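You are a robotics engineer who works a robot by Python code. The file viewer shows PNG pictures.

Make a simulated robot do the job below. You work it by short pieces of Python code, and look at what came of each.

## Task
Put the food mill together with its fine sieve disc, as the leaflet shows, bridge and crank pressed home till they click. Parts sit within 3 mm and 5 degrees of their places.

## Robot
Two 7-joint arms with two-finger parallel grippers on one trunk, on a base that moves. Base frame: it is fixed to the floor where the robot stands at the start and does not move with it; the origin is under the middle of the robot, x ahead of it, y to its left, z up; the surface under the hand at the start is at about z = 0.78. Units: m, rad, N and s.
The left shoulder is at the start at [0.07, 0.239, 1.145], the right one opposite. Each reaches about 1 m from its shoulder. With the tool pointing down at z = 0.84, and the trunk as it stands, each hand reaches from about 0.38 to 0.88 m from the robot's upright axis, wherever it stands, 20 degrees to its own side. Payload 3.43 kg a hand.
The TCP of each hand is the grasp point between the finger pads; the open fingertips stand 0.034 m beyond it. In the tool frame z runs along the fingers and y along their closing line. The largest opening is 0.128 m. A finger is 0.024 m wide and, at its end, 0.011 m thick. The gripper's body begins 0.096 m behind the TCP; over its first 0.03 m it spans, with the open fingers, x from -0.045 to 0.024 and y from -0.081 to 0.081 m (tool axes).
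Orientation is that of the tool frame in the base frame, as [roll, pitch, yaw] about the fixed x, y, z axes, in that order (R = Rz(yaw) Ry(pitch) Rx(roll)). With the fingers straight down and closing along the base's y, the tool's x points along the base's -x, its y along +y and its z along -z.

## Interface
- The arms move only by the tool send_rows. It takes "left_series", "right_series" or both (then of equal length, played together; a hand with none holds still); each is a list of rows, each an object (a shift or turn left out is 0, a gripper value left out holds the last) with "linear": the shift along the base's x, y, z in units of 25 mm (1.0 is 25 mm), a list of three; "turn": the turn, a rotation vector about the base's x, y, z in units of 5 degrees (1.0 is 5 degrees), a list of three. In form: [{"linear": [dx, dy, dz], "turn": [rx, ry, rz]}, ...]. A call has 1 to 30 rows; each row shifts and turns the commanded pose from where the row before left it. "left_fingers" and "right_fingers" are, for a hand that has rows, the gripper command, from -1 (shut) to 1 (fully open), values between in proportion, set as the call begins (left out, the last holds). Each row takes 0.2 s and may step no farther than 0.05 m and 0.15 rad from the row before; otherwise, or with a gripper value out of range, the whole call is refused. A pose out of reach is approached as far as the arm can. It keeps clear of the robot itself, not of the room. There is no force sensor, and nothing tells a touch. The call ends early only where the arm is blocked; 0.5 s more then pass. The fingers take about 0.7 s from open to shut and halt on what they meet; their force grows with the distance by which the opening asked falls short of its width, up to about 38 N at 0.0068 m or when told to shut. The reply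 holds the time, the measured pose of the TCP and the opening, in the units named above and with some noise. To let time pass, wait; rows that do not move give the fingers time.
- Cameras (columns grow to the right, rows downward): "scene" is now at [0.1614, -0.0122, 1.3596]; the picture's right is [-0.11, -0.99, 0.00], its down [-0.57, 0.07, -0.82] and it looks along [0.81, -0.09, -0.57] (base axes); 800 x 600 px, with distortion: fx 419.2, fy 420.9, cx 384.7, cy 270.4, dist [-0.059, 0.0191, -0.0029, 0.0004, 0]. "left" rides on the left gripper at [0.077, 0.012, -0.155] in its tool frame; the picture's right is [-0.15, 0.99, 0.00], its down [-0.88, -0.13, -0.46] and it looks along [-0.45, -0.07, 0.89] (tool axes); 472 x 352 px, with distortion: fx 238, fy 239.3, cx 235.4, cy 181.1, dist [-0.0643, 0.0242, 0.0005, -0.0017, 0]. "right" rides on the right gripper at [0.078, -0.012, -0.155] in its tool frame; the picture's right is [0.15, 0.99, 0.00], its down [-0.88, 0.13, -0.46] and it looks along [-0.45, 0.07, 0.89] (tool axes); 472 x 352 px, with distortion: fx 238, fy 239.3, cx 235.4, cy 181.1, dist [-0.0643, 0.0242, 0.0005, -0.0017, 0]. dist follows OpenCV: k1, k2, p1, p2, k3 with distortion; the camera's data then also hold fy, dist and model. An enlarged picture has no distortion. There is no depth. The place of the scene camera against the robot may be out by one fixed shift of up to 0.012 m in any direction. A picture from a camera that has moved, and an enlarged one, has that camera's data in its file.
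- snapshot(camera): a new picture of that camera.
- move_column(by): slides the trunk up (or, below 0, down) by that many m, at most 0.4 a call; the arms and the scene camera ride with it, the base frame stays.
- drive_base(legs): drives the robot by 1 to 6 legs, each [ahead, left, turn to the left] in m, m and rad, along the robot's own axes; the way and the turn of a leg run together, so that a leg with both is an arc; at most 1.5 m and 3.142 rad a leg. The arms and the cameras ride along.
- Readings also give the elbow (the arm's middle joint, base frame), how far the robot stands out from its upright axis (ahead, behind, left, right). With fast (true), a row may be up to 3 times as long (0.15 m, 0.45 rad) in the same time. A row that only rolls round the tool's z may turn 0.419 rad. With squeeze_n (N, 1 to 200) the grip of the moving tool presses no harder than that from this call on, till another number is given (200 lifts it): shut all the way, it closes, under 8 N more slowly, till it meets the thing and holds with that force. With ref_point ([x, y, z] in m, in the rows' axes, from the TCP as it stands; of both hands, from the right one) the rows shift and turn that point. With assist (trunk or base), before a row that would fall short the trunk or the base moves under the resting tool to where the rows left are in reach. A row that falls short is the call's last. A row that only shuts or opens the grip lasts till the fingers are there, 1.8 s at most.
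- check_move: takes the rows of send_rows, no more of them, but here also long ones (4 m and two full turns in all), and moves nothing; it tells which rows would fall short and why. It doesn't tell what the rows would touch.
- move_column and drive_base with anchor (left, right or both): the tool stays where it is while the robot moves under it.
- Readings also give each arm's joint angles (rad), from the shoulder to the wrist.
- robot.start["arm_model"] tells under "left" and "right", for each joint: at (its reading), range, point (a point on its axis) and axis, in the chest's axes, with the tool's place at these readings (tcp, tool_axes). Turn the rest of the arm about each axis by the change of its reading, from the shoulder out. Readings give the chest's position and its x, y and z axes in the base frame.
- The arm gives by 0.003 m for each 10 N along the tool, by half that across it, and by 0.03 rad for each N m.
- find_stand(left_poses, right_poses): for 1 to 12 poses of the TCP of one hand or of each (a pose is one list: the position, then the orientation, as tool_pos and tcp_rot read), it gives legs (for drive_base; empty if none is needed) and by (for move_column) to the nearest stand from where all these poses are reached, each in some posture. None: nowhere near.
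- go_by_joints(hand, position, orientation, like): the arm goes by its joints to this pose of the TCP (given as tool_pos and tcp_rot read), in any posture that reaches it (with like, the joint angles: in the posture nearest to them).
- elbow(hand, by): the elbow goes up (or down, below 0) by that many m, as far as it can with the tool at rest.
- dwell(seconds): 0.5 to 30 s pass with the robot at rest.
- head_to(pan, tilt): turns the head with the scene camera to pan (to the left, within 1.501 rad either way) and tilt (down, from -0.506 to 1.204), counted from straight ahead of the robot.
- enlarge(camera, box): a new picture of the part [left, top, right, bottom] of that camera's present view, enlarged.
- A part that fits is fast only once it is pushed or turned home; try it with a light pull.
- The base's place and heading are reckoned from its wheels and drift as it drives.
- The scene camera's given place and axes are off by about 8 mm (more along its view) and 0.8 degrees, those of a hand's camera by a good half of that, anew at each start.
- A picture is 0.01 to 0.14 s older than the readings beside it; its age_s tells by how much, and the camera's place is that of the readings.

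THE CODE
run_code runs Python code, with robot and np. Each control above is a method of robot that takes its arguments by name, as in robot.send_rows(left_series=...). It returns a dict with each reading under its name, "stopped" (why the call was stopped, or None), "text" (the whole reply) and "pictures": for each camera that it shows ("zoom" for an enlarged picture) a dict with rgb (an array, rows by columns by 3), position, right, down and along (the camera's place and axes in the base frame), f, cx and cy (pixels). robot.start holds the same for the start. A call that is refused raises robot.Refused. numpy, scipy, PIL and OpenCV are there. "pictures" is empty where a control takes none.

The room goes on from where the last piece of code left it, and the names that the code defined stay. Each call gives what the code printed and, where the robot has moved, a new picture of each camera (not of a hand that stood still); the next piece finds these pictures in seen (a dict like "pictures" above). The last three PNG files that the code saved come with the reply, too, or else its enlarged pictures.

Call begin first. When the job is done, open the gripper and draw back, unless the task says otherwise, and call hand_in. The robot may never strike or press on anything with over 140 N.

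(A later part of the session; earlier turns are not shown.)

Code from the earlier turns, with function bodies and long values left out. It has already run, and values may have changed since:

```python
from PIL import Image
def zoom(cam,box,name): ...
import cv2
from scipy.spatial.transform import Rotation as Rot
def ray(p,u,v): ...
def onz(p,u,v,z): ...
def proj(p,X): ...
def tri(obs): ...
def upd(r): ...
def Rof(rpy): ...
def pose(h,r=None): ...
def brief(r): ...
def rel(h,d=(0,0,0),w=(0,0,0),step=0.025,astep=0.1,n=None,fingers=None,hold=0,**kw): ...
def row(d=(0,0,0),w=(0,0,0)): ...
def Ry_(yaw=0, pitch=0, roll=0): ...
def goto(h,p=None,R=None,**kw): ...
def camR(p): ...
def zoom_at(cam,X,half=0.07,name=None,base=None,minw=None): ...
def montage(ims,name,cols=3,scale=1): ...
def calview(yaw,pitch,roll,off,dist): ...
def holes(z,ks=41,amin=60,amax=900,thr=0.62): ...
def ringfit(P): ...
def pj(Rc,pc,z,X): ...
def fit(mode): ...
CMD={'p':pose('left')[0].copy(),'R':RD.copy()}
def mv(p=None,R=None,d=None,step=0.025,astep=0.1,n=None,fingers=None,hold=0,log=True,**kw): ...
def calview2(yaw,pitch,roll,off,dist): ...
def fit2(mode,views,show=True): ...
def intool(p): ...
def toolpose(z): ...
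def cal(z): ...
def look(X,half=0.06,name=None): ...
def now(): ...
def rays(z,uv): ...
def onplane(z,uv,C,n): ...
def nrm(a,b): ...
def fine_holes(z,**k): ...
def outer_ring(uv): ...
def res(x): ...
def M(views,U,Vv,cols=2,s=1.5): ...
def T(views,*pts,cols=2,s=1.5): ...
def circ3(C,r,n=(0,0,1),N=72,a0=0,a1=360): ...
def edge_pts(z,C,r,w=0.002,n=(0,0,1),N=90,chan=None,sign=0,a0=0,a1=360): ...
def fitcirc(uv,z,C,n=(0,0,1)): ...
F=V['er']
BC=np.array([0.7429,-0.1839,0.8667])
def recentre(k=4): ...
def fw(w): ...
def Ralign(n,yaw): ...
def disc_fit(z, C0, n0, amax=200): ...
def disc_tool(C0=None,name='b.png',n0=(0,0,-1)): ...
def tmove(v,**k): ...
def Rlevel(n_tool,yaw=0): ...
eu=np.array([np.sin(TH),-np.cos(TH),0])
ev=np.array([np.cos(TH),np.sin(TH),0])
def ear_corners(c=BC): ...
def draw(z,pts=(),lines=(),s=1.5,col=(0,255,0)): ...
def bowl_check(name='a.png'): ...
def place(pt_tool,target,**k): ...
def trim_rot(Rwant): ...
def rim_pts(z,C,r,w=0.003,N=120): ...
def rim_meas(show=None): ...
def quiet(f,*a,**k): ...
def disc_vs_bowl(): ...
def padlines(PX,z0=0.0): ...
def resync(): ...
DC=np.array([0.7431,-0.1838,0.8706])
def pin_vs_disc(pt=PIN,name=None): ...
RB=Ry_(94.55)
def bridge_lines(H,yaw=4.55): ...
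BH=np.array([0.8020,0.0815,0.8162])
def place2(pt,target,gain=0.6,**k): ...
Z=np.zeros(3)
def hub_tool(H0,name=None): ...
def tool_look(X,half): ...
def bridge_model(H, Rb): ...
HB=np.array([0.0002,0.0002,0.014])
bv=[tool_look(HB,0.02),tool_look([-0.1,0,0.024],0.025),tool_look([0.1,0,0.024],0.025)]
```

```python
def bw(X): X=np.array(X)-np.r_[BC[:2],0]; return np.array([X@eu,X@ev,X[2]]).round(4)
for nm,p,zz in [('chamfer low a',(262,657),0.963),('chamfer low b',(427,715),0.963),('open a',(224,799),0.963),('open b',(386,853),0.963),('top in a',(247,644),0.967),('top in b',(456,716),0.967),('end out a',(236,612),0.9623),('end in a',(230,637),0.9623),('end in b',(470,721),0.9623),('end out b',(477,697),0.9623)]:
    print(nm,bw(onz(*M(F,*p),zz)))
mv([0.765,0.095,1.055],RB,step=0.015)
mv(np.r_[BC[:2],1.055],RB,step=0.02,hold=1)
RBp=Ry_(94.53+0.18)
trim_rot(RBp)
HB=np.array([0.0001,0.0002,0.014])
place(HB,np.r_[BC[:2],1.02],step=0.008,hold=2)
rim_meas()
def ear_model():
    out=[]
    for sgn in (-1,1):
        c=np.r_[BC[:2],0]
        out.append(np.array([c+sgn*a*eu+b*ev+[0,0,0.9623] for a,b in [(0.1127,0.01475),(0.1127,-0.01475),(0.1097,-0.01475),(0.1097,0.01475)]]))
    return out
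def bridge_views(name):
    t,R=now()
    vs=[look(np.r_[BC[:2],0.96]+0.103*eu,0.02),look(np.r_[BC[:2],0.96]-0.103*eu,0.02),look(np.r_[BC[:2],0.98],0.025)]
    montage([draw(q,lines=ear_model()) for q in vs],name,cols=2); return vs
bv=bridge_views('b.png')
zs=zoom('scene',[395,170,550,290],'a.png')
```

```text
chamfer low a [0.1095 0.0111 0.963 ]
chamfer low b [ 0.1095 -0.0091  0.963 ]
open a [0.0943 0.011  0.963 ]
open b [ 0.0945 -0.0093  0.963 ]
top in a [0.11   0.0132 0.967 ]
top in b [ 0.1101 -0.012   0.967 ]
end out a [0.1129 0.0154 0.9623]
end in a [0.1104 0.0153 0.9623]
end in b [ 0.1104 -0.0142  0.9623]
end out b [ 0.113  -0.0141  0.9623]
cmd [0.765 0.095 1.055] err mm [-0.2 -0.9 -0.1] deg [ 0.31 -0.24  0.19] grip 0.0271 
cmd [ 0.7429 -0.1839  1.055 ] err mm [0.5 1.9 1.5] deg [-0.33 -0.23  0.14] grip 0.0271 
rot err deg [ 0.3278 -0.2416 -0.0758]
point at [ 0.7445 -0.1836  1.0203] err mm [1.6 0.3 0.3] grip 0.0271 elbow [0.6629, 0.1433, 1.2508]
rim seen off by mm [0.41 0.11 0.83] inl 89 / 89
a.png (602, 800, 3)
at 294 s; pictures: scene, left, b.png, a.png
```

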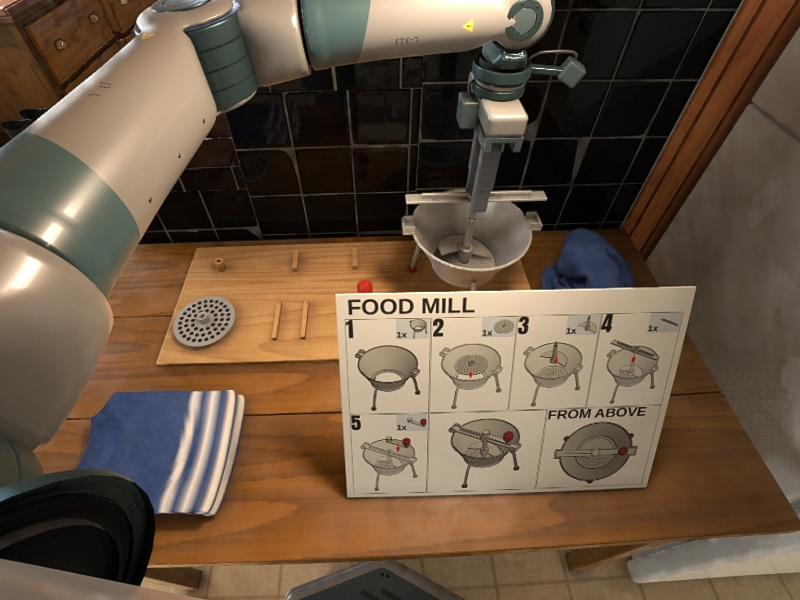

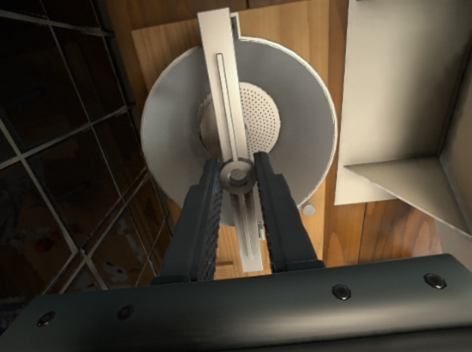

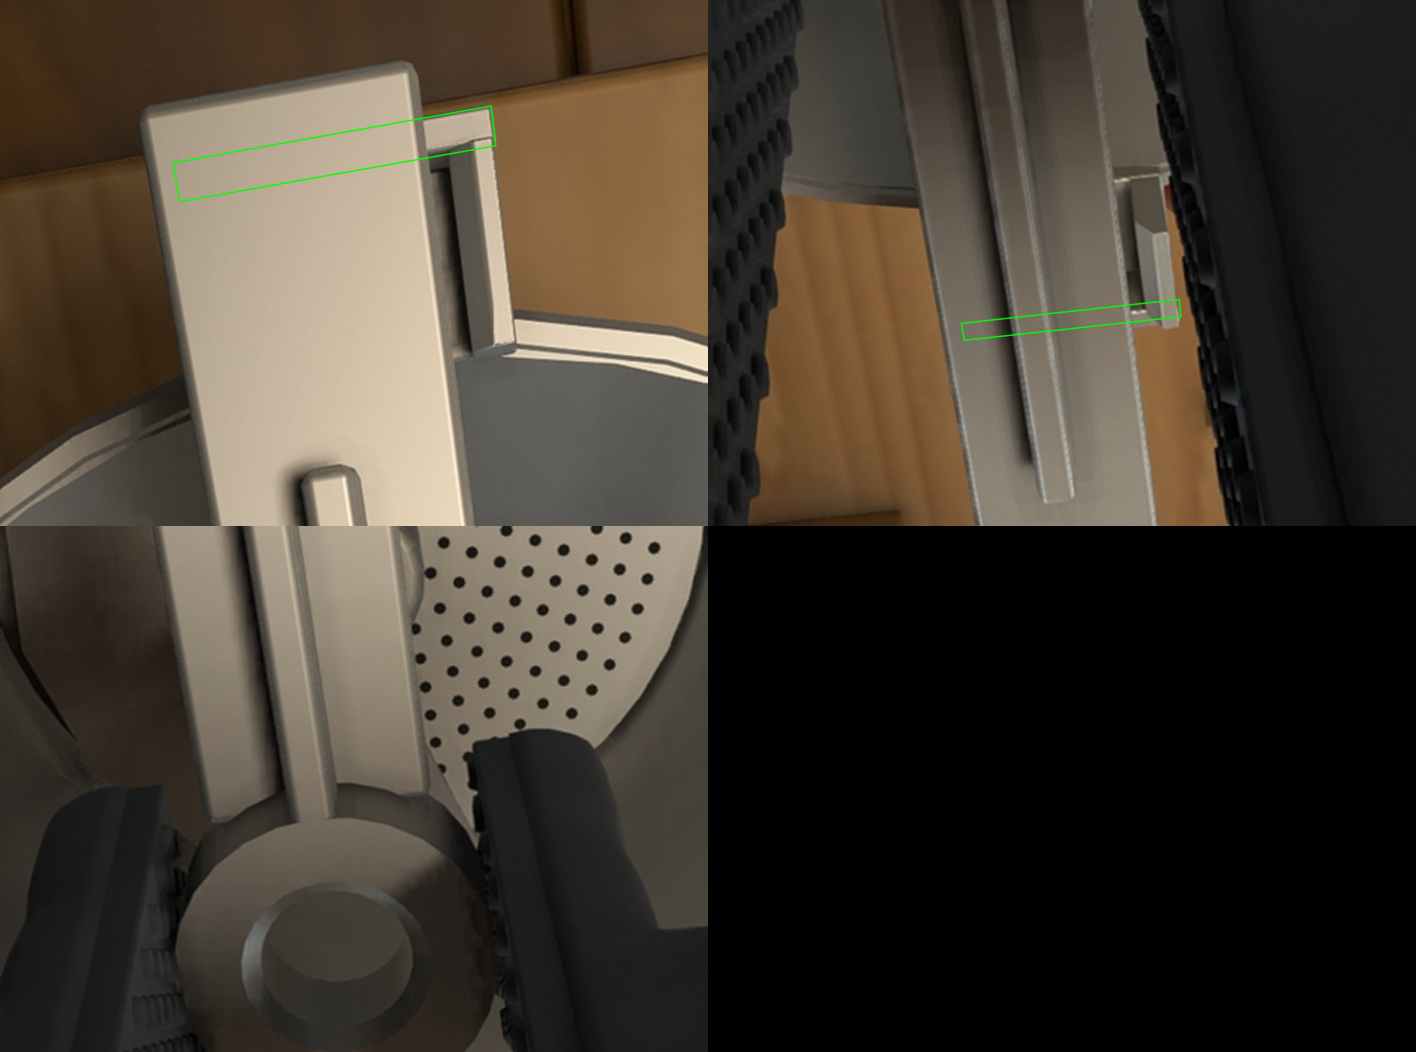

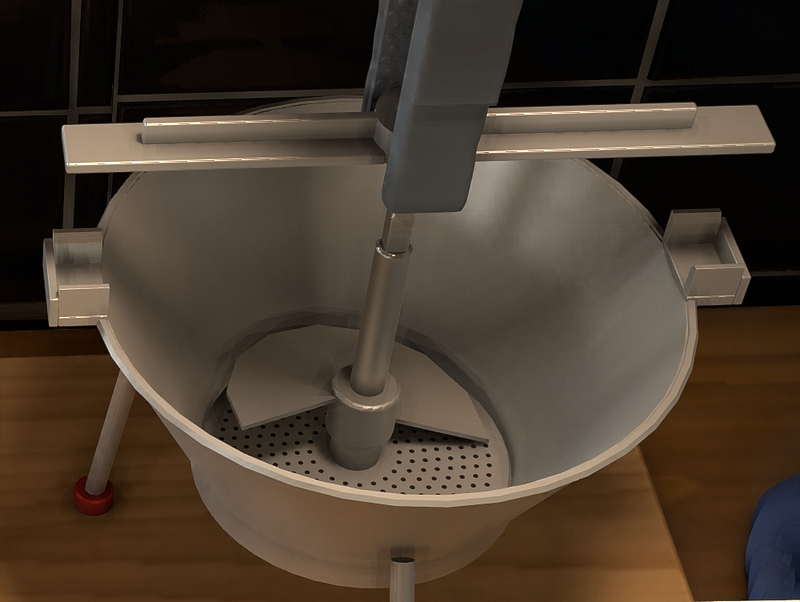

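```python
def vs_bowl(pt,Rwant):
    o=quiet(rim_meas); t,R=now(); Wp=t+R@pt-o
    print('xy mm',((Wp-BC)[:2]*1000).round(2),'z',Wp[2].round(4),'rot',np.degrees(Rot.from_matrix(R@Rwant.T).as_rotvec()).round(2),'cmdz-z mm',((CMD['p'][2]-t[2]+o[2])*1000).round(1),'rim off',(o*1000).round(1)); return Wp
Wp=vs_bowl(HB,RBp)
for zt in (1.005,0.999,0.993,0.987,0.984):
    mv(d=np.r_[-(Wp-BC)[:2]*0.6,zt-Wp[2]],step=0.004,hold=2,log=False); Wp=vs_bowl(HB,RBp)
bv=bridge_views('b.png')
zs=zoom('scene',[395,170,550,290],'a.png')
```

```text
xy mm [1.17 0.18] z 1.0194 rot [ 0.34 -0.24 -0.07] cmdz-z mm -0.2 rim off [0.4 0.1 0.9]
xy mm [-0.06  0.2 ] z 1.0051 rot [ 0.39 -0.15 -0.05] cmdz-z mm -0.3 rim off [-0.7  0.8  0.2]
xy mm [-0.96 -0.28] z 1.0 rot [ 0.36 -0.19 -0.07] cmdz-z mm -1.3 rim off [ 0.6 -0.4 -0.3]
xy mm [0.22 1.06] z 0.992 rot [ 0.39 -0.22 -0.08] cmdz-z mm -0.2 rim off [0.6 0.2 0.7]
xy mm [-0.25 -0.83] z 0.9865 rot [ 0.35 -0.23 -0.08] cmdz-z mm 0.2 rim off [-0.1  0.9 -0.3]
xy mm [0.3  0.12] z 0.9833 rot [ 0.34 -0.21 -0.02] cmdz-z mm 0.9 rim off [ 0.6  0.  -0.6]
a.png (602, 800, 3)
at 299 s; pictures: scene, left, b.png, a.png
```

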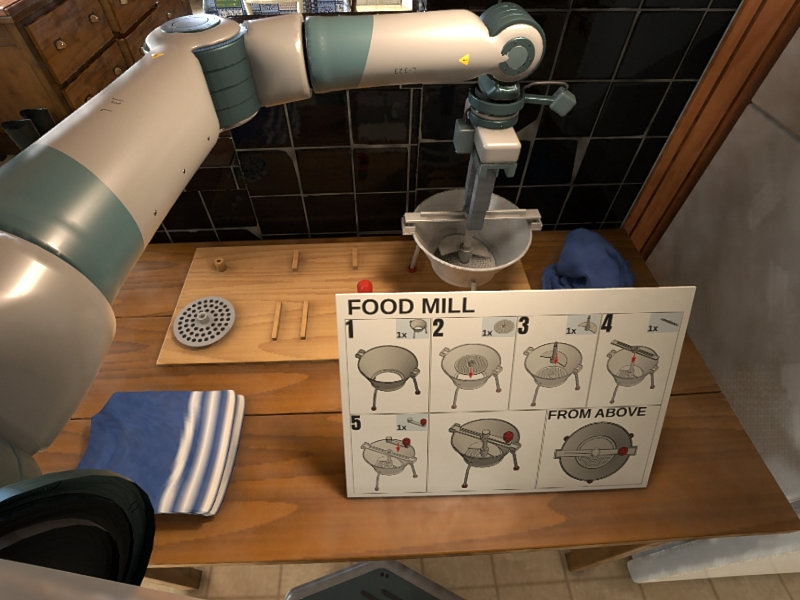

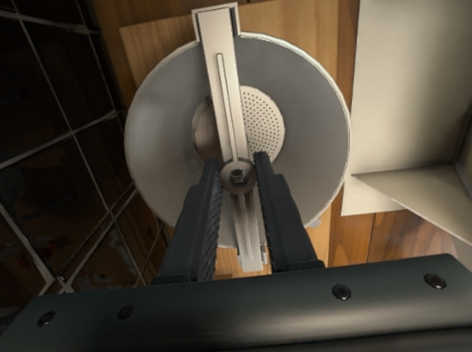

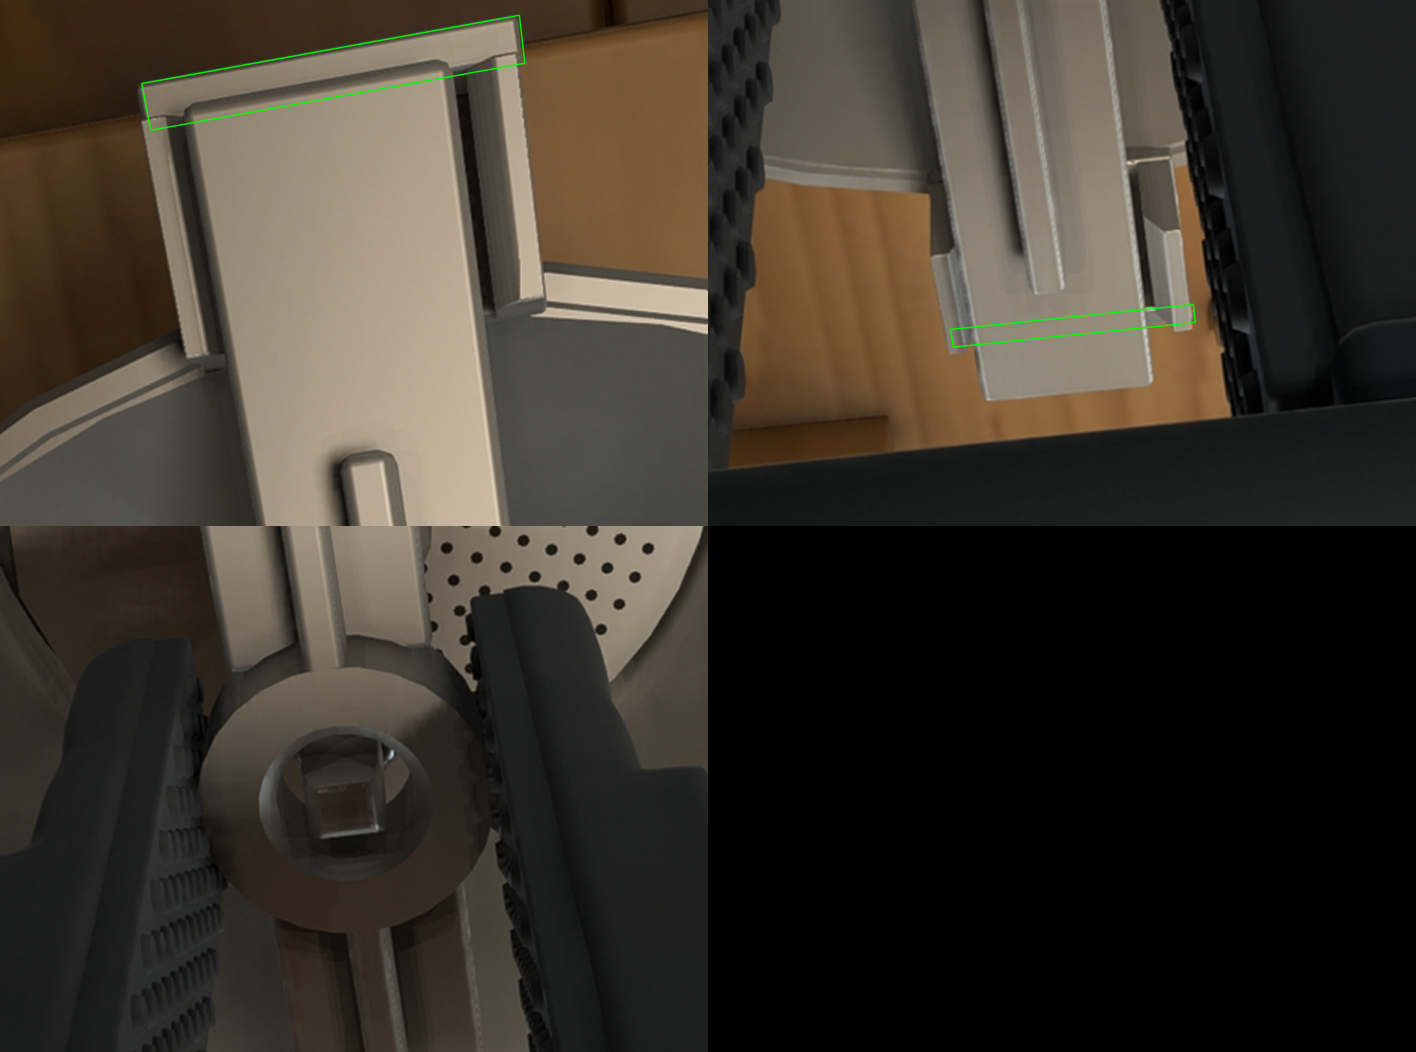

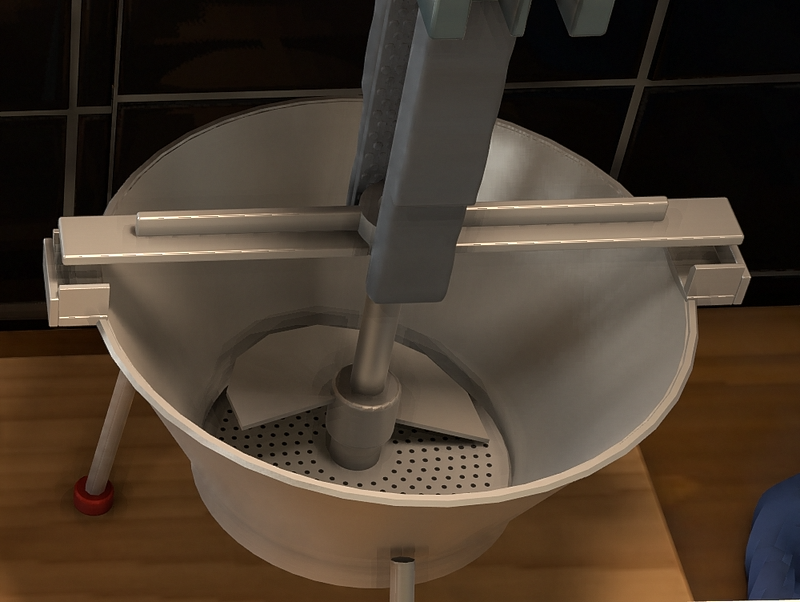

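```python
for i in range(8):
    mv(d=np.r_[-(Wp-BC)[:2]*0.3,-0.002],n=1,hold=2,log=False); W2=vs_bowl(HB,RBp)
    st=Wp[2]-W2[2]<0.0007; Wp=W2
    if st: print('stall'); break
bv=bridge_views('b.png')
zs=zoom('scene',[395,170,550,290],'a.png')
```

```text
xy mm [-0.39 -0.4 ] z 0.9812 rot [ 0.33 -0.17 -0.06] cmdz-z mm 1.1 rim off [-0.2 -0.2  0. ]
xy mm [-0.19 -0.75] z 0.9793 rot [ 0.38 -0.25 -0.05] cmdz-z mm 0.9 rim off [ 0.6  0.1 -0.4]
xy mm [-0.63 -0.05] z 0.9781 rot [ 0.34 -0.17 -0.02] cmdz-z mm 0.2 rim off [ 0.6  0.5 -0.4]
xy mm [ 0.18 -0.14] z 0.9758 rot [ 0.37 -0.25 -0.02] cmdz-z mm 0.4 rim off [-0.1  0.  -0.7]
xy mm [-0.09 -0.34] z 0.9748 rot [ 0.36 -0.25 -0.02] cmdz-z mm -0.5 rim off [ 0.5  0.1 -0. ]
xy mm [-0.36 -0.59] z 0.9725 rot [ 0.38 -0.22 -0.08] cmdz-z mm -0.3 rim off [-0.3  0.7 -0.7]
xy mm [-0.62  0.19] z 0.9705 rot [ 0.33 -0.21 -0.02] cmdz-z mm -0.2 rim off [ 0.  -0.1  0.6]
xy mm [ 0.08 -0.05] z 0.9681 rot [ 0.37 -0.16 -0.04] cmdz-z mm 0.1 rim off [-0.2 -0.6 -0.5]
a.png (602, 800, 3)
at 304 s; pictures: scene, left, b.png, a.png
```

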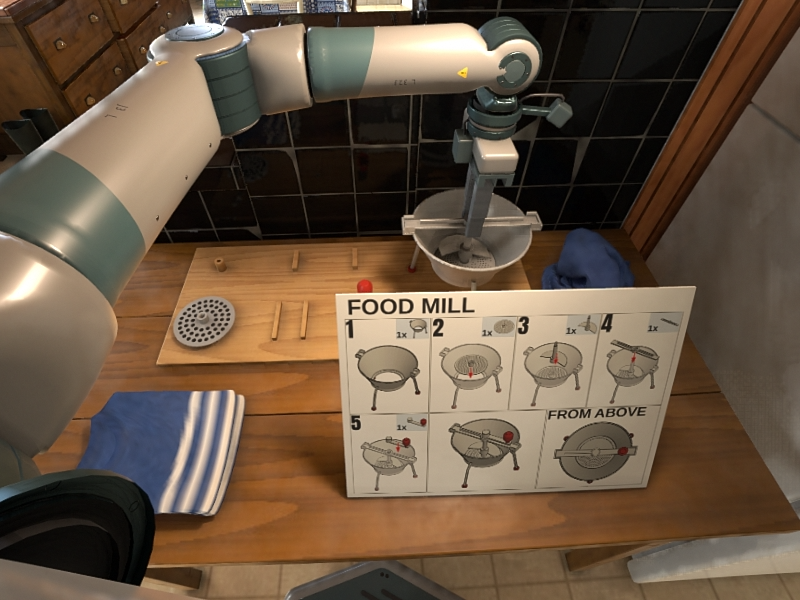

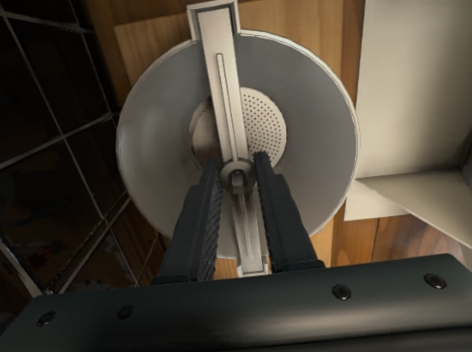

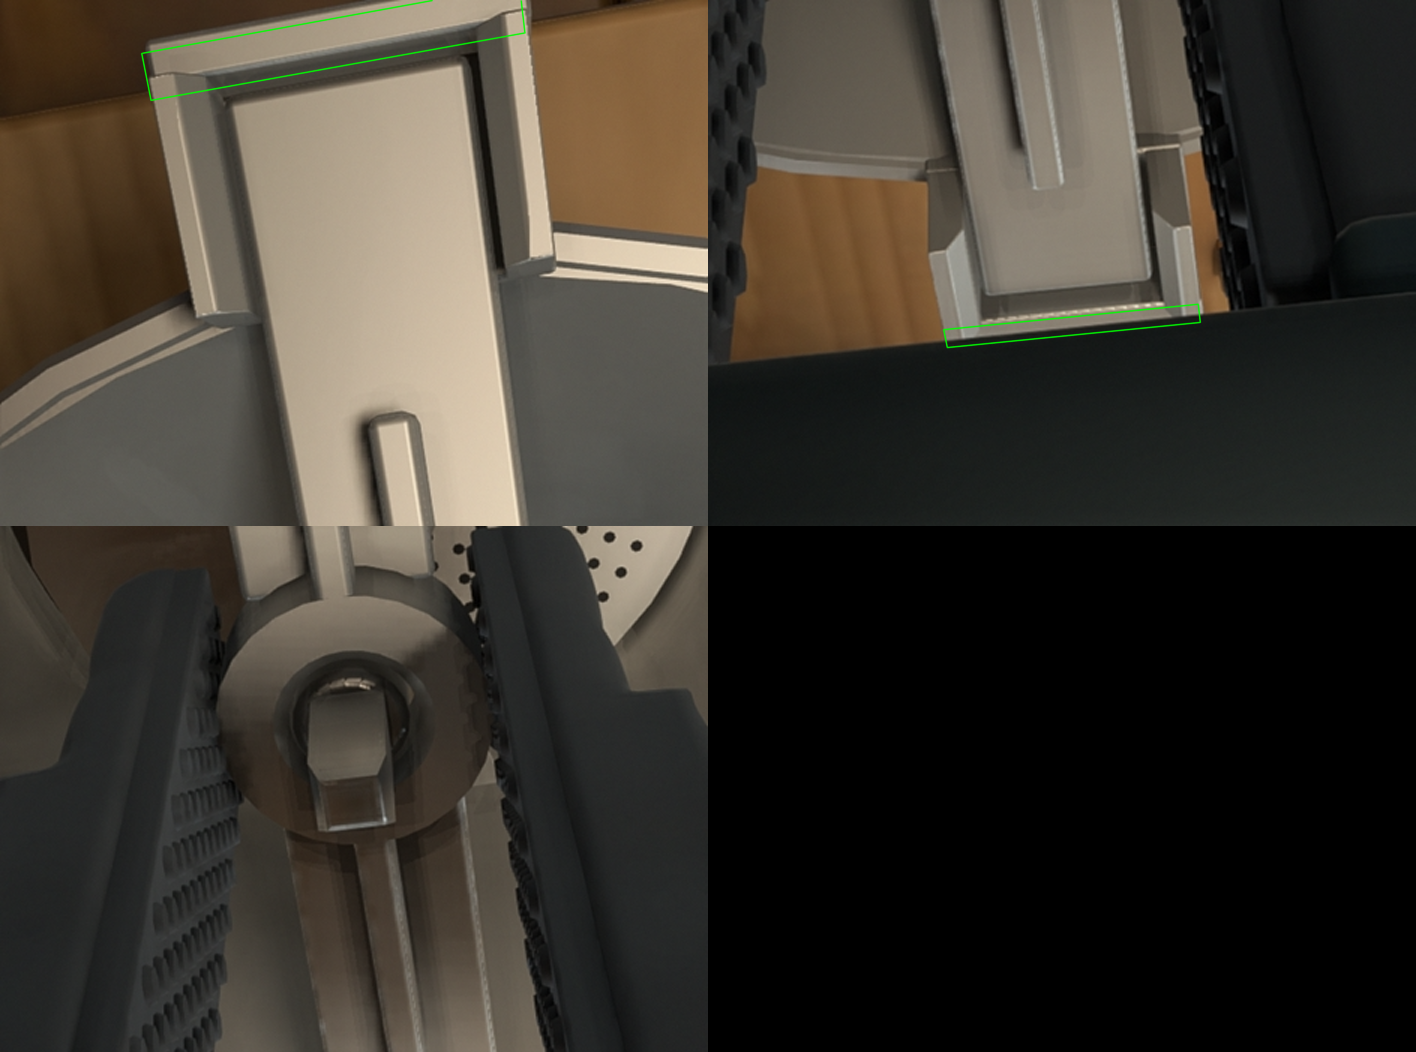

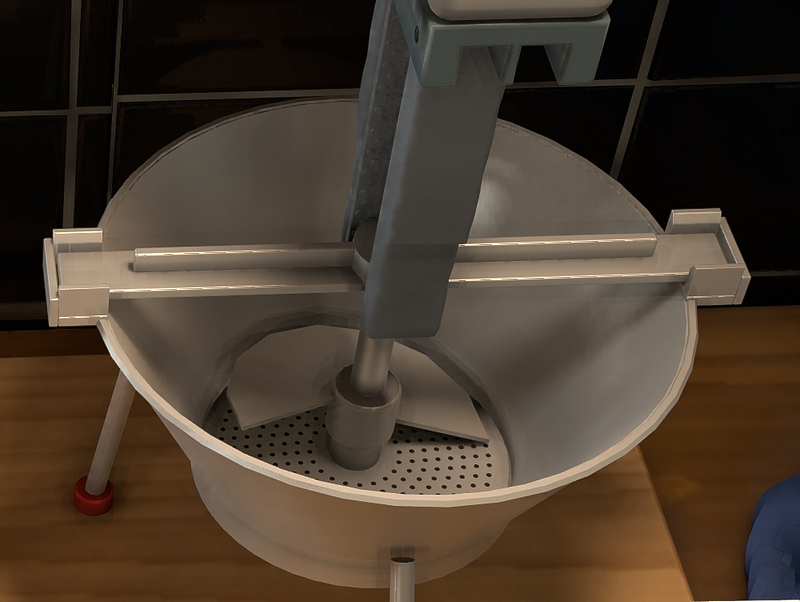

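```python
def hub_in_tool():
    z=tool_look(HB,0.02)
    uv,st=edge_pts(z,HB,0.014,0.002,N=120,chan=lambda i:i[...,2],sign=0)
    a=np.arange(len(uv)); uv=uv[st>np.percentile(st,40)]
    f=lambda x:(np.linalg.norm(onplane(z,uv,x,np.array([0,0,1.]))-x,axis=1)-0.014)*1000
    return z
def end_shift(ref=None):
    # picture of the bridge's rib end, fixed in the tool: tells slip
    z=robot.enlarge(camera='left',box=[180,30,260,90])['pictures']['zoom']
    g=cv2.cvtColor(z['rgb'],cv2.COLOR_RGB2GRAY).astype(np.float32)
    z2=robot.enlarge(camera='left',box=[205,215,285,275])['pictures']['zoom']
    g2=cv2.cvtColor(z2['rgb'],cv2.COLOR_RGB2GRAY).astype(np.float32)
    if ref is None: return g,g2
    out=[]
    for a,b,(y0,y1,x0,x1) in ((ref[0],g,(100,190,190,270)),(ref[1],g2,(210,290,220,290))):
        m=cv2.matchTemplate(b,a[y0:y1,x0:x1],cv2.TM_CCOEFF_NORMED); _,mx,_,(x,y)=cv2.minMaxLoc(m); out.append((x-x0,y-y0,round(mx,2)))
    return out
REF=end_shift()
montage([np.repeat(g[...,None],3,2).astype(np.uint8) for g in REF],'c.png',cols=2)
for i in range(10):
    mv(d=[0,0,-0.001],n=1,hold=2,log=False); Wp=vs_bowl(HB,RBp); print('   slip',end_shift(REF))
bv=bridge_views('b.png')
zs=zoom('scene',[395,170,550,290],'a.png')
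```

```text
xy mm [-0.25 -0.15] z 0.9671 rot [ 0.33 -0.16 -0.04] cmdz-z mm 0.1 rim off [-0.1  0.6  0.3]
   slip [(0, 0, 1.0), (0, 0, 1.0)]
xy mm [ 0.29 -0.44] z 0.9664 rot [ 0.25 -0.17 -0.04] cmdz-z mm -0.1 rim off [ 0.1 -0.4  0.3]
   slip [(0, 0, 1.0), (0, 0, 0.99)]
xy mm [-0.2   0.22] z 0.9664 rot [ 0.23 -0.19 -0.1 ] cmdz-z mm -1.2 rim off [-0.3 -0.   0.8]
   slip [(0, 0, 1.0), (0, 0, 1.0)]
xy mm [-0.21  0.19] z 0.9664 rot [ 0.26 -0.18 -0.1 ] cmdz-z mm -2.2 rim off [-0.3 -0.   0.8]
   slip [(0, 0, 1.0), (0, 0, 1.0)]
xy mm [-0.26  0.25] z 0.9665 rot [ 0.18 -0.24 -0.04] cmdz-z mm -3.3 rim off [-0.2 -0.1  0.8]
   slip [(0, 0, 1.0), (0, 0, 0.99)]
xy mm [-0.25  0.27] z 0.9665 rot [ 0.17 -0.24 -0.04] cmdz-z mm -4.3 rim off [-0.2 -0.1  0.7]
   slip [(0, 0, 1.0), (0, 0, 0.99)]
!!! OFF time: 309.1
left_tool_pos: [0.7425, -0.1848, 0.9813]
left_tcp_rot: [-3.136, 0.002, -1.489]
left_grip_width: 0.0271
left_joint angles: [1.508, 0.487, -1.534, 1.515, -1.635, 1.576, -0.045]
left_elbow: [0.6628, 0.1484, 1.2158]
right_tool_pos: [0.1703, -0.4174, 1.2608]
right_tcp_rot: [3.14, -0.003, 2.722]
right_grip_width: 0.1278
right_joint angles: [2.316, 1.166, -1.278, 2.51, -0.574, 1.836, -1.604]
right_elbow: [0.014, -0.6933, 1.3837]
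left joints allow a turn about the tool's z of: [2.793, -2.967]
trunk travel left (down, up): [-0.72, 0.22]
robot x, y, heading: [0.0741, -0.0412, -0.42]
stands out: [0.738, 0.299, 0.484, 0.694]
chest position: [0.0766, -0.0439, 1.2429]
chest axes: [[0.9137, -0.4065, -0.0027], [0.4065, 0.9137, 0.0009], [0.0021, -0.0019, 1.0]]
head pan, tilt: [0.452, 0.852]
xy mm [-0.25  0.26] z 0.9665 rot [ 0.17 -0.24 -0.04] cmdz-z mm -5.3 rim off [-0.2 -0.1  0.7]
   slip [(0, 0, 1.0), (0, 0, 0.99)]
!!! OFF time: 309.8
left_tool_pos: [0.7425, -0.1848, 0.9813]
left_tcp_rot: [-3.136, 0.002, -1.489]
left_grip_width: 0.0271
left_joint angles: [1.506, 0.487, -1.534, 1.513, -1.635, 1.576, -0.047]
left_elbow: [0.6628, 0.1484, 1.2158]
right_tool_pos: [0.17, -0.4174, 1.2605]
right_tcp_rot: [3.14, -0.003, 2.722]
right_grip_width: 0.1278
right_joint angles: [2.316, 1.166, -1.278, 2.51, -0.574, 1.836, -1.606]
right_elbow: [0.014, -0.6933, 1.3837]
left joints allow a turn about the tool's z of: [2.793, -2.967]
trunk travel left (down, up): [-0.72, 0.22]
robot x, y, heading: [0.0741, -0.0412, -0.42]
stands out: [0.738, 0.299, 0.483, 0.694]
chest position: [0.0768, -0.0448, 1.2431]
chest axes: [[0.9137, -0.4065, -0.0022], [0.4065, 0.9137, 0.0009], [0.0017, -0.0017, 1.0]]
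head pan, tilt: [0.452, 0.852]
xy mm [-0.24  0.25] z 0.9665 rot [ 0.17 -0.25 -0.04] cmdz-z mm -6.3 rim off [-0.2 -0.1  0.7]
   slip [(0, 0, 1.0), (0, 0, 0.99)]
!!! OFF time: 310.5
left_tool_pos: [0.7425, -0.1848, 0.9813]
left_tcp_rot: [-3.136, 0.002, -1.489]
left_grip_width: 0.0271
left_joint angles: [1.506, 0.487, -1.534, 1.511, -1.635, 1.576, -0.047]
left_elbow: [0.6628, 0.1484, 1.2158]
right_tool_pos: [0.1699, -0.4174, 1.2605]
right_tcp_rot: [3.14, -0.003, 2.722]
right_grip_width: 0.1278
right_joint angles: [2.314, 1.166, -1.278, 2.51, -0.576, 1.836, -1.606]
right_elbow: [0.014, -0.6933, 1.3837]
left joints allow a turn about the tool's z of: [2.793, -2.967]
trunk travel left (down, up): [-0.72, 0.22]
robot x, y, heading: [0.0741, -0.0412, -0.42]
stands out: [0.738, 0.299, 0.483, 0.694]
chest position: [0.0765, -0.0447, 1.243]
chest axes: [[0.9137, -0.4065, -0.002], [0.4065, 0.9137, 0.0009], [0.0015, -0.0016, 1.0]]
head pan, tilt: [0.452, 0.852]
xy mm [-0.28  0.22] z 0.9665 rot [ 0.2  -0.35 -0.06] cmdz-z mm -7.3 rim off [ 0.4 -0.5 -0.2]
   slip [(0, 0, 1.0), (0, 0, 0.99)]
!!! OFF time: 311.2
left_tool_pos: [0.7425, -0.1848, 0.9813]
left_tcp_rot: [-3.136, 0.002, -1.489]
left_grip_width: 0.0271
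left_joint angles: [1.506, 0.487, -1.534, 1.51, -1.635, 1.576, -0.047]
left_elbow: [0.662, 0.1457, 1.2195]
right_tool_pos: [0.1698, -0.4173, 1.2605]
right_tcp_rot: [3.14, -0.003, 2.722]
right_grip_width: 0.1278
right_joint angles: [2.314, 1.166, -1.278, 2.508, -0.576, 1.836, -1.606]
right_elbow: [0.014, -0.6933, 1.3837]
left joints allow a turn about the tool's z of: [2.793, -2.967]
trunk travel left (down, up): [-0.72, 0.22]
robot x, y, heading: [0.0741, -0.0412, -0.42]
stands out: [0.738, 0.299, 0.483, 0.694]
chest position: [0.0763, -0.0446, 1.243]
chest axes: [[0.9137, -0.4065, -0.0018], [0.4065, 0.9137, 0.0009], [0.0013, -0.0016, 1.0]]
head pan, tilt: [0.452, 0.852]
xy mm [-0.28  0.21] z 0.9665 rot [ 0.2  -0.35 -0.06] cmdz-z mm -8.3 rim off [ 0.4 -0.5 -0.2]
   slip [(0, 0, 1.0), (0, 0, 0.99)]
a.png (602, 800, 3)
at 311 s; pictures: scene, c.png, b.png, a.png
```

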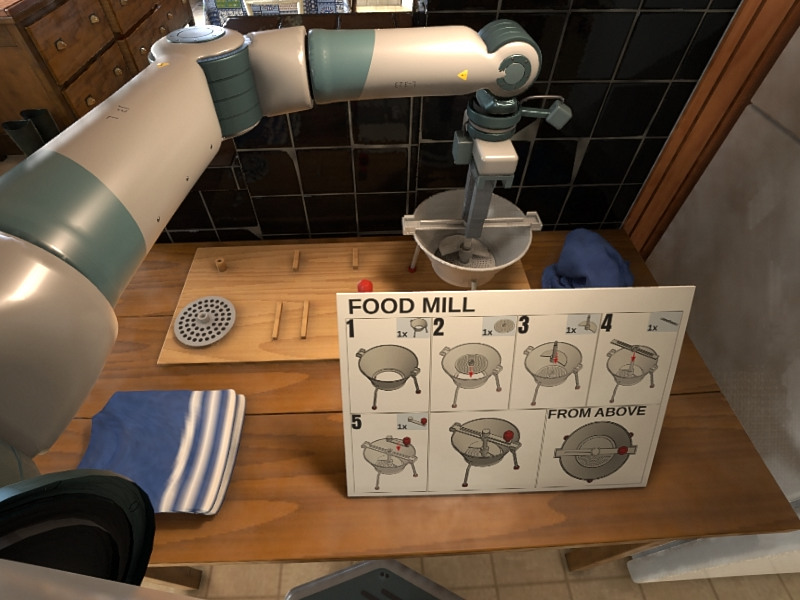

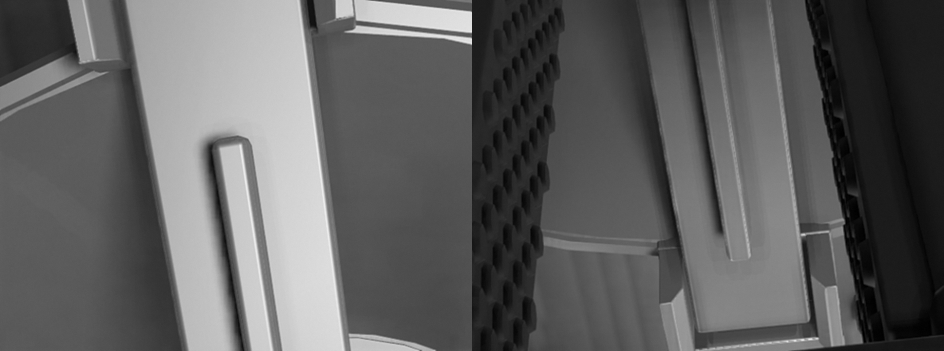

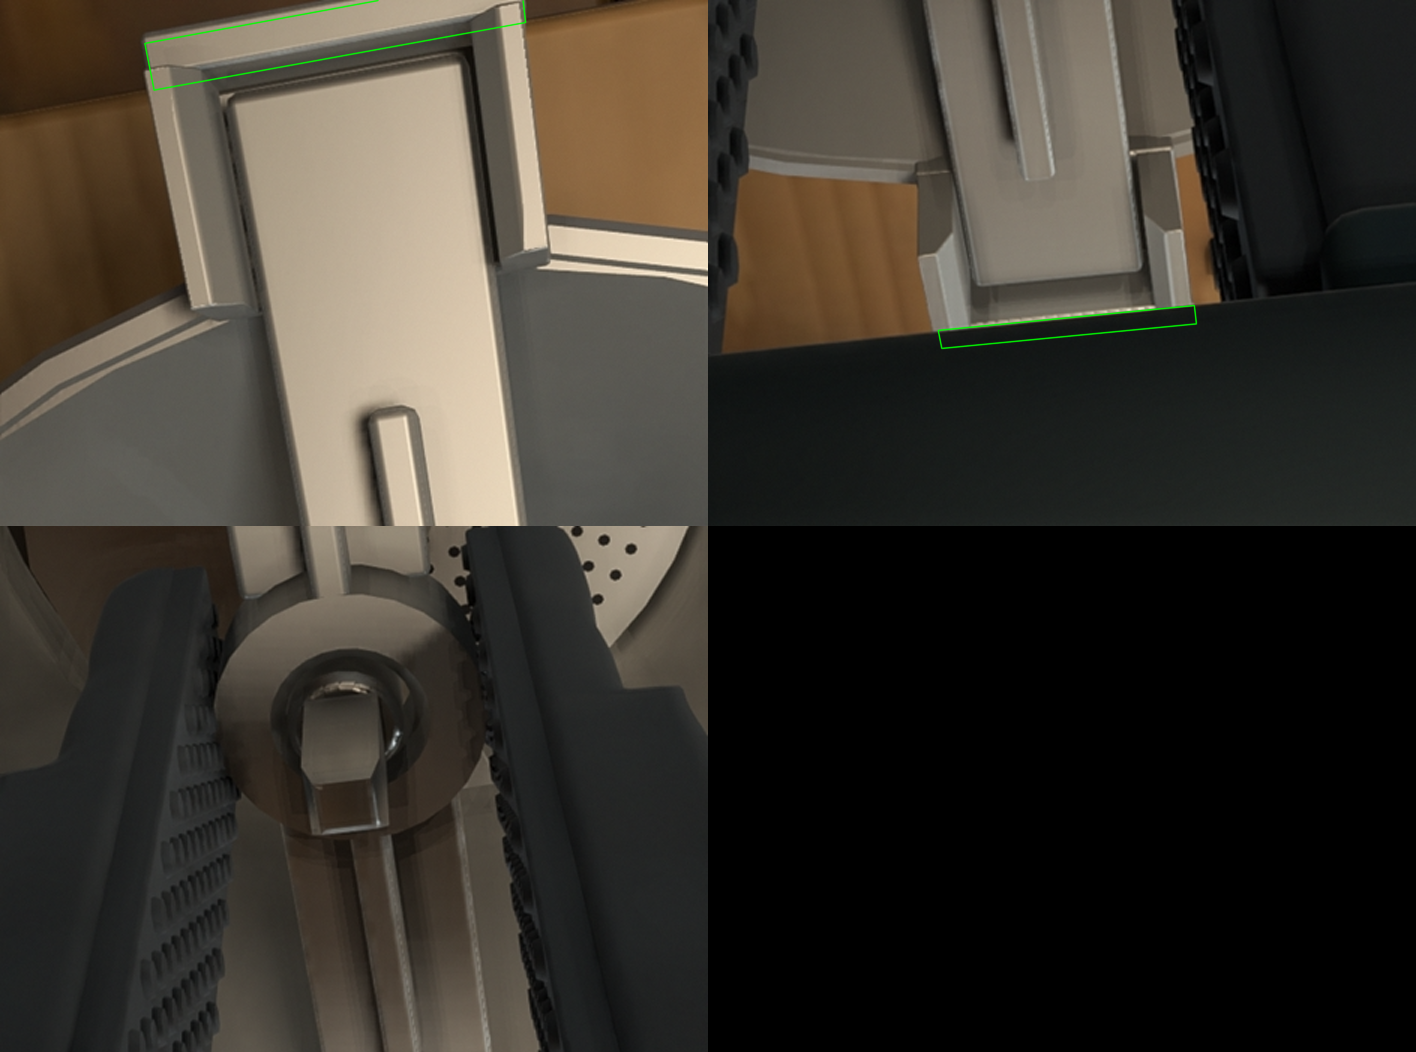

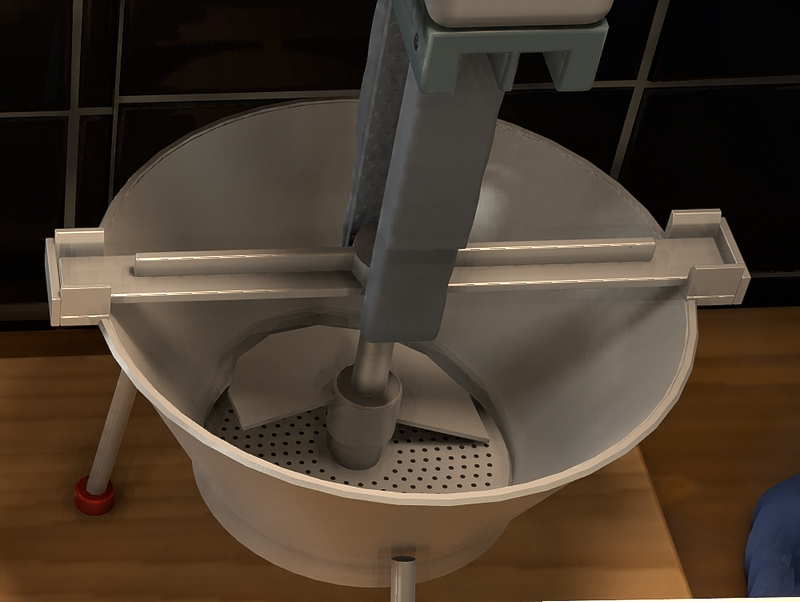

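```python
def qmv(**k): return quiet(mv,log=False,**k)
qmv(d=[0,0,0.0075],step=0.002,hold=2); Wp=vs_bowl(HB,RBp)
s0=zoom('scene',[395,170,550,290],'a.png')
for i in range(4):
    qmv(d=[0,0,0.001],n=1,hold=2); Wp=vs_bowl(HB,RBp); print('   slip',end_shift(REF), pose('left')[0])
s1=zoom('scene',[395,170,550,290],'b.png')
```

```text
xy mm [-0.28  0.19] z 0.9665 rot [ 0.27 -0.32 -0.06] cmdz-z mm -0.8 rim off [ 0.4 -0.4 -0.2]
a.png (602, 800, 3)
xy mm [-0.3   0.22] z 0.9665 rot [ 0.21 -0.33 -0.06] cmdz-z mm 0.2 rim off [ 0.4 -0.5 -0.2]
   slip [(0, 0, 1.0), (0, 0, 0.99)] [ 0.7425 -0.1848  0.9813]
xy mm [-0.28  0.2 ] z 0.9665 rot [ 0.27 -0.32 -0.06] cmdz-z mm 1.2 rim off [ 0.4 -0.4 -0.2]
   slip [(0, 0, 1.0), (0, 0, 0.99)] [ 0.7425 -0.1848  0.9813]
xy mm [-0.04  0.18] z 0.9664 rot [ 0.28 -0.03 -0.05] cmdz-z mm 2.3 rim off [-0.3 -0.   0.8]
   slip [(0, 0, 1.0), (0, 0, 0.99)] [ 0.7429 -0.1848  0.9814]
xy mm [-0.02  0.17] z 0.9664 rot [ 0.3  -0.03 -0.05] cmdz-z mm 3.4 rim off [-0.2 -0.1  0.9]
   slip [(0, 0, 1.0), (0, 0, 0.99)] [ 0.743  -0.185   0.9815]
b.png (602, 800, 3)
at 315 s; pictures: scene, a.png, b.png
```

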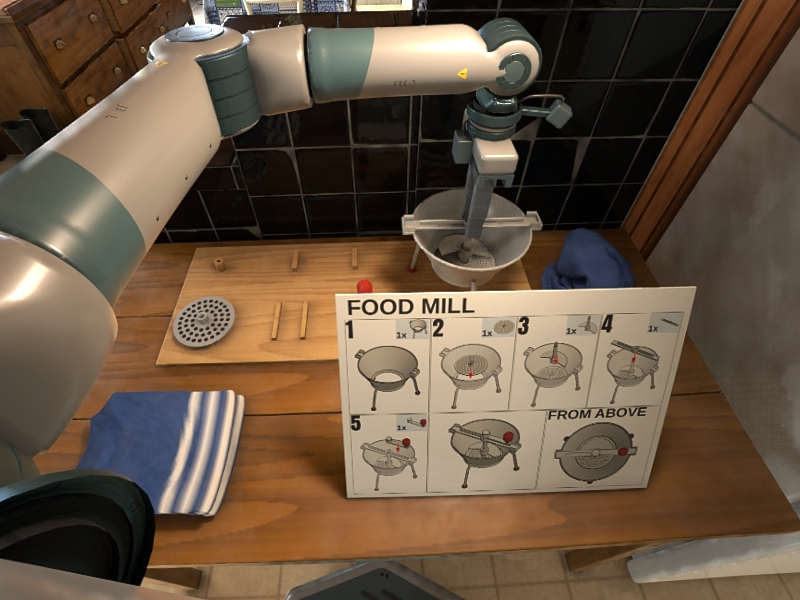

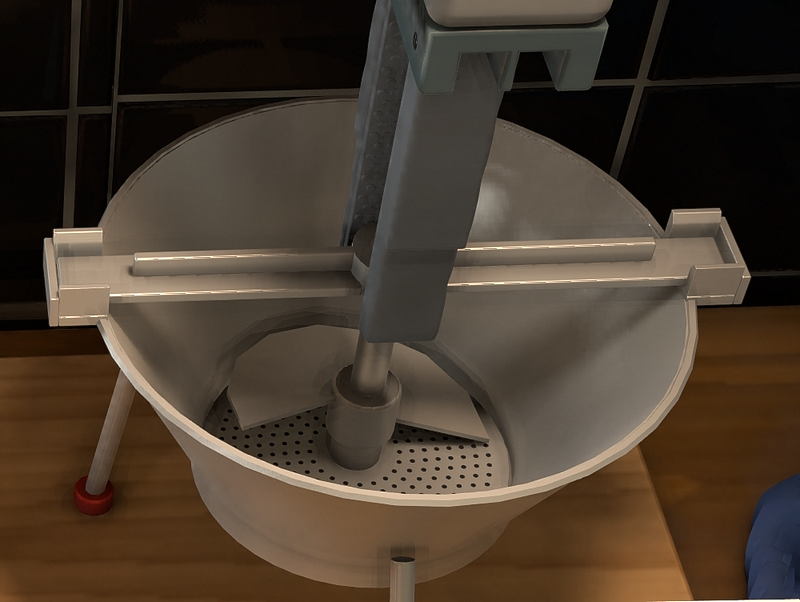

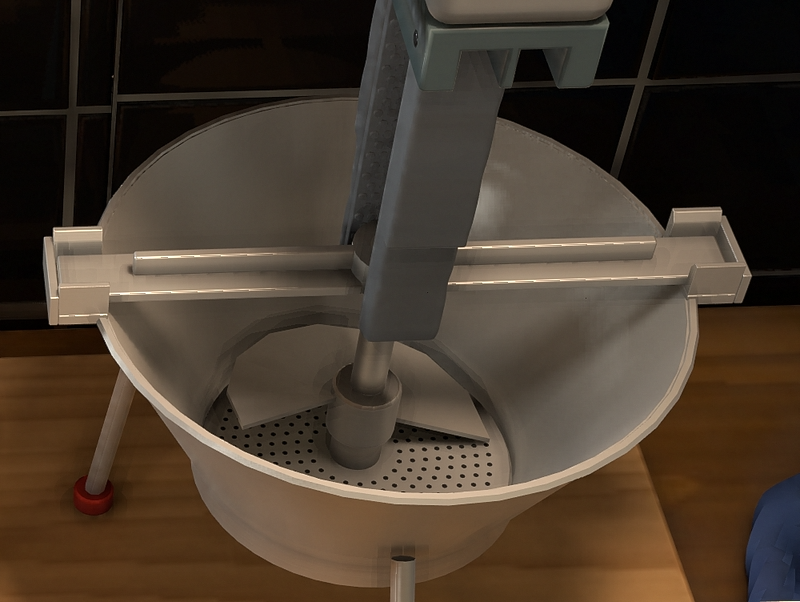

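```python
for i in range(2):
    qmv(d=[0,0,0.001],n=1,hold=2); Wp=vs_bowl(HB,RBp); print('   slip',end_shift(REF), pose('left')[0])
s2=zoom('scene',[395,170,550,290],'b.png')
def shift(a,b,box):
    x0,y0,x1,y1=box; ga=cv2.cvtColor(a['rgb'],cv2.COLOR_RGB2GRAY); gb=cv2.cvtColor(b['rgb'],cv2.COLOR_RGB2GRAY)
    m=cv2.matchTemplate(gb[max(0,y0-25):y1+25,max(0,x0-25):x1+25],ga[y0:y1,x0:x1],cv2.TM_CCOEFF_NORMED); _,mx,_,(x,y)=cv2.minMaxLoc(m)
    return x-min(25,x0),y-min(25,y0),round(mx,2)
for nm,b in dict(earL=(40,290,110,330),earR=(690,270,755,310),ribL=(125,245,200,280),ribR=(600,232,662,265),foot=(70,470,120,520),wall=(40,70,140,130)).items(): print(nm,shift(s0,s2,b))
qmv(d=[0,0,-0.0052],step=0.001,hold=2); Wp=vs_bowl(HB,RBp)
```

```text
xy mm [-0.07  0.08] z 0.9664 rot [ 0.37 -0.09 -0.01] cmdz-z mm 4.3 rim off [ 0.4 -0.1  1.5]
   slip [(0, 0, 1.0), (0, 0, 0.99)] [ 0.7437 -0.1843  0.9821]
xy mm [-0.1   0.13] z 0.9665 rot [ 0.32 -0.06 -0.02] cmdz-z mm 5.3 rim off [-0.1  0.6  3.6]
   slip [(0, 0, 1.0), (0, 0, 0.99)] [ 0.7428 -0.1839  0.9845]
b.png (602, 800, 3)
earL (-2, -7, 0.97)
earR (1, -7, 0.96)
ribL (-1, -7, 0.96)
ribR (1, -7, 0.93)
foot (-2, -4, 0.92)
wall (0, 0, 0.97)
xy mm [-0.24  0.07] z 0.9665 rot [ 0.36 -0.28  0.  ] cmdz-z mm 0.1 rim off [ 1.2  0.5 -0.3]
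at 318 s; pictures: scene, b.png
```

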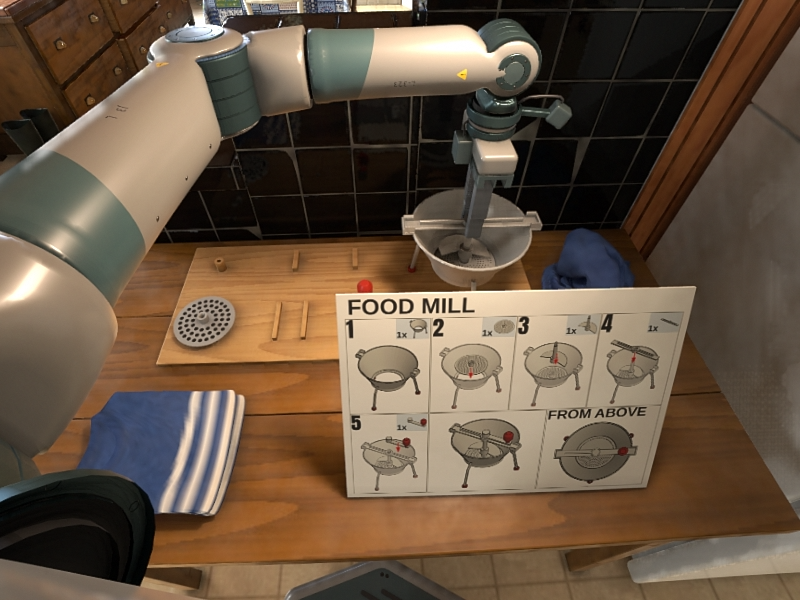

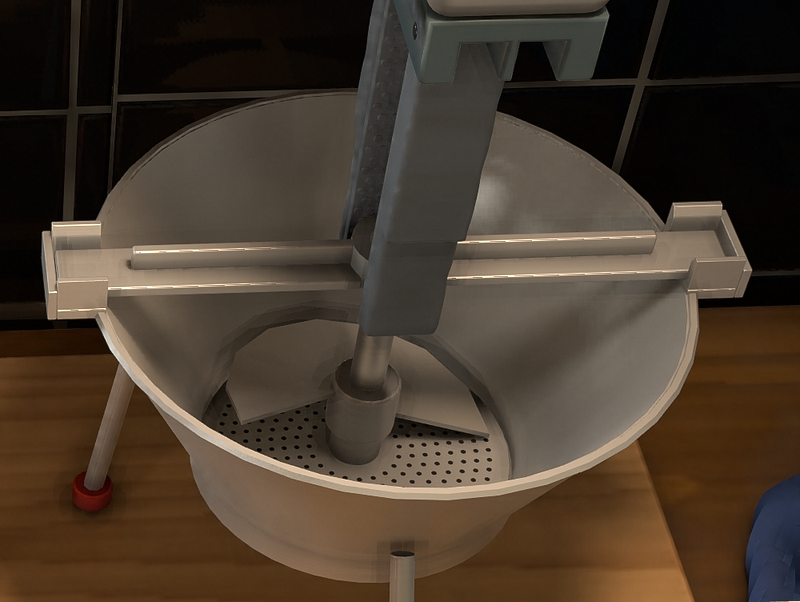

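```python
qmv(d=[0,0,-0.0005],n=1,hold=1)
qmv(fingers=fw(0.05),n=1,hold=4)
mv(d=[0,0,0.05],step=0.008,hold=2)
o=rim_meas()
TIP=np.r_[BC[:2],0.982]
sq=[look(TIP,0.015)]; sq[-1]['o']=o
pf=[look(DC,0.06)]; pf[-1]['o']=o
for p,R in [(np.r_[BC[0],BC[1]+0.045,1.04],Ry_(94.53)),(np.r_[BC[:2],1.04],Ry_(4.53)),(np.r_[BC[0]+0.05,BC[1],1.04],Ry_(4.53))]:
    mv(p,R,hold=2); o=rim_meas(); sq.append(look(TIP,0.015)); sq[-1]['o']=o; pf.append(look(DC,0.06)); pf[-1]['o']=o
montage([q['rgb'] for q in sq],'b.png',cols=2,scale=1.5)
montage([q['rgb'] for q in pf],'a.png',cols=2,scale=1.5)
```

```text
cmd [ 0.7429 -0.184   1.03  ] err mm [ 1.7  0.2 -1.5] deg [ 0.11 -0.4   0.27] grip 0.05 
rim seen off by mm [ 0.31  0.38 -0.41] inl 91 / 91
cmd [ 0.7429 -0.1389  1.04  ] err mm [0.1 0.5 0.9] deg [-0.04 -0.27  0.1 ] grip 0.05 
rim seen off by mm [0.04 0.9  0.95] inl 83 / 83
cmd [ 0.7429 -0.1839  1.04  ] err mm [ 0.2 -1.  -0.4] deg [-0.39  0.14 -0.03] grip 0.05 
rim seen off by mm [-0.13  0.87 -0.35] inl 79 / 88
cmd [ 0.7929 -0.1839  1.04  ] err mm [-1.3 -2.4  1.7] deg [-0.4   0.26 -0.03] grip 0.05 
rim seen off by mm [ 0.36 -0.02  0.55] inl 81 / 81
at 329 s; pictures: scene, left, b.png, a.png
```

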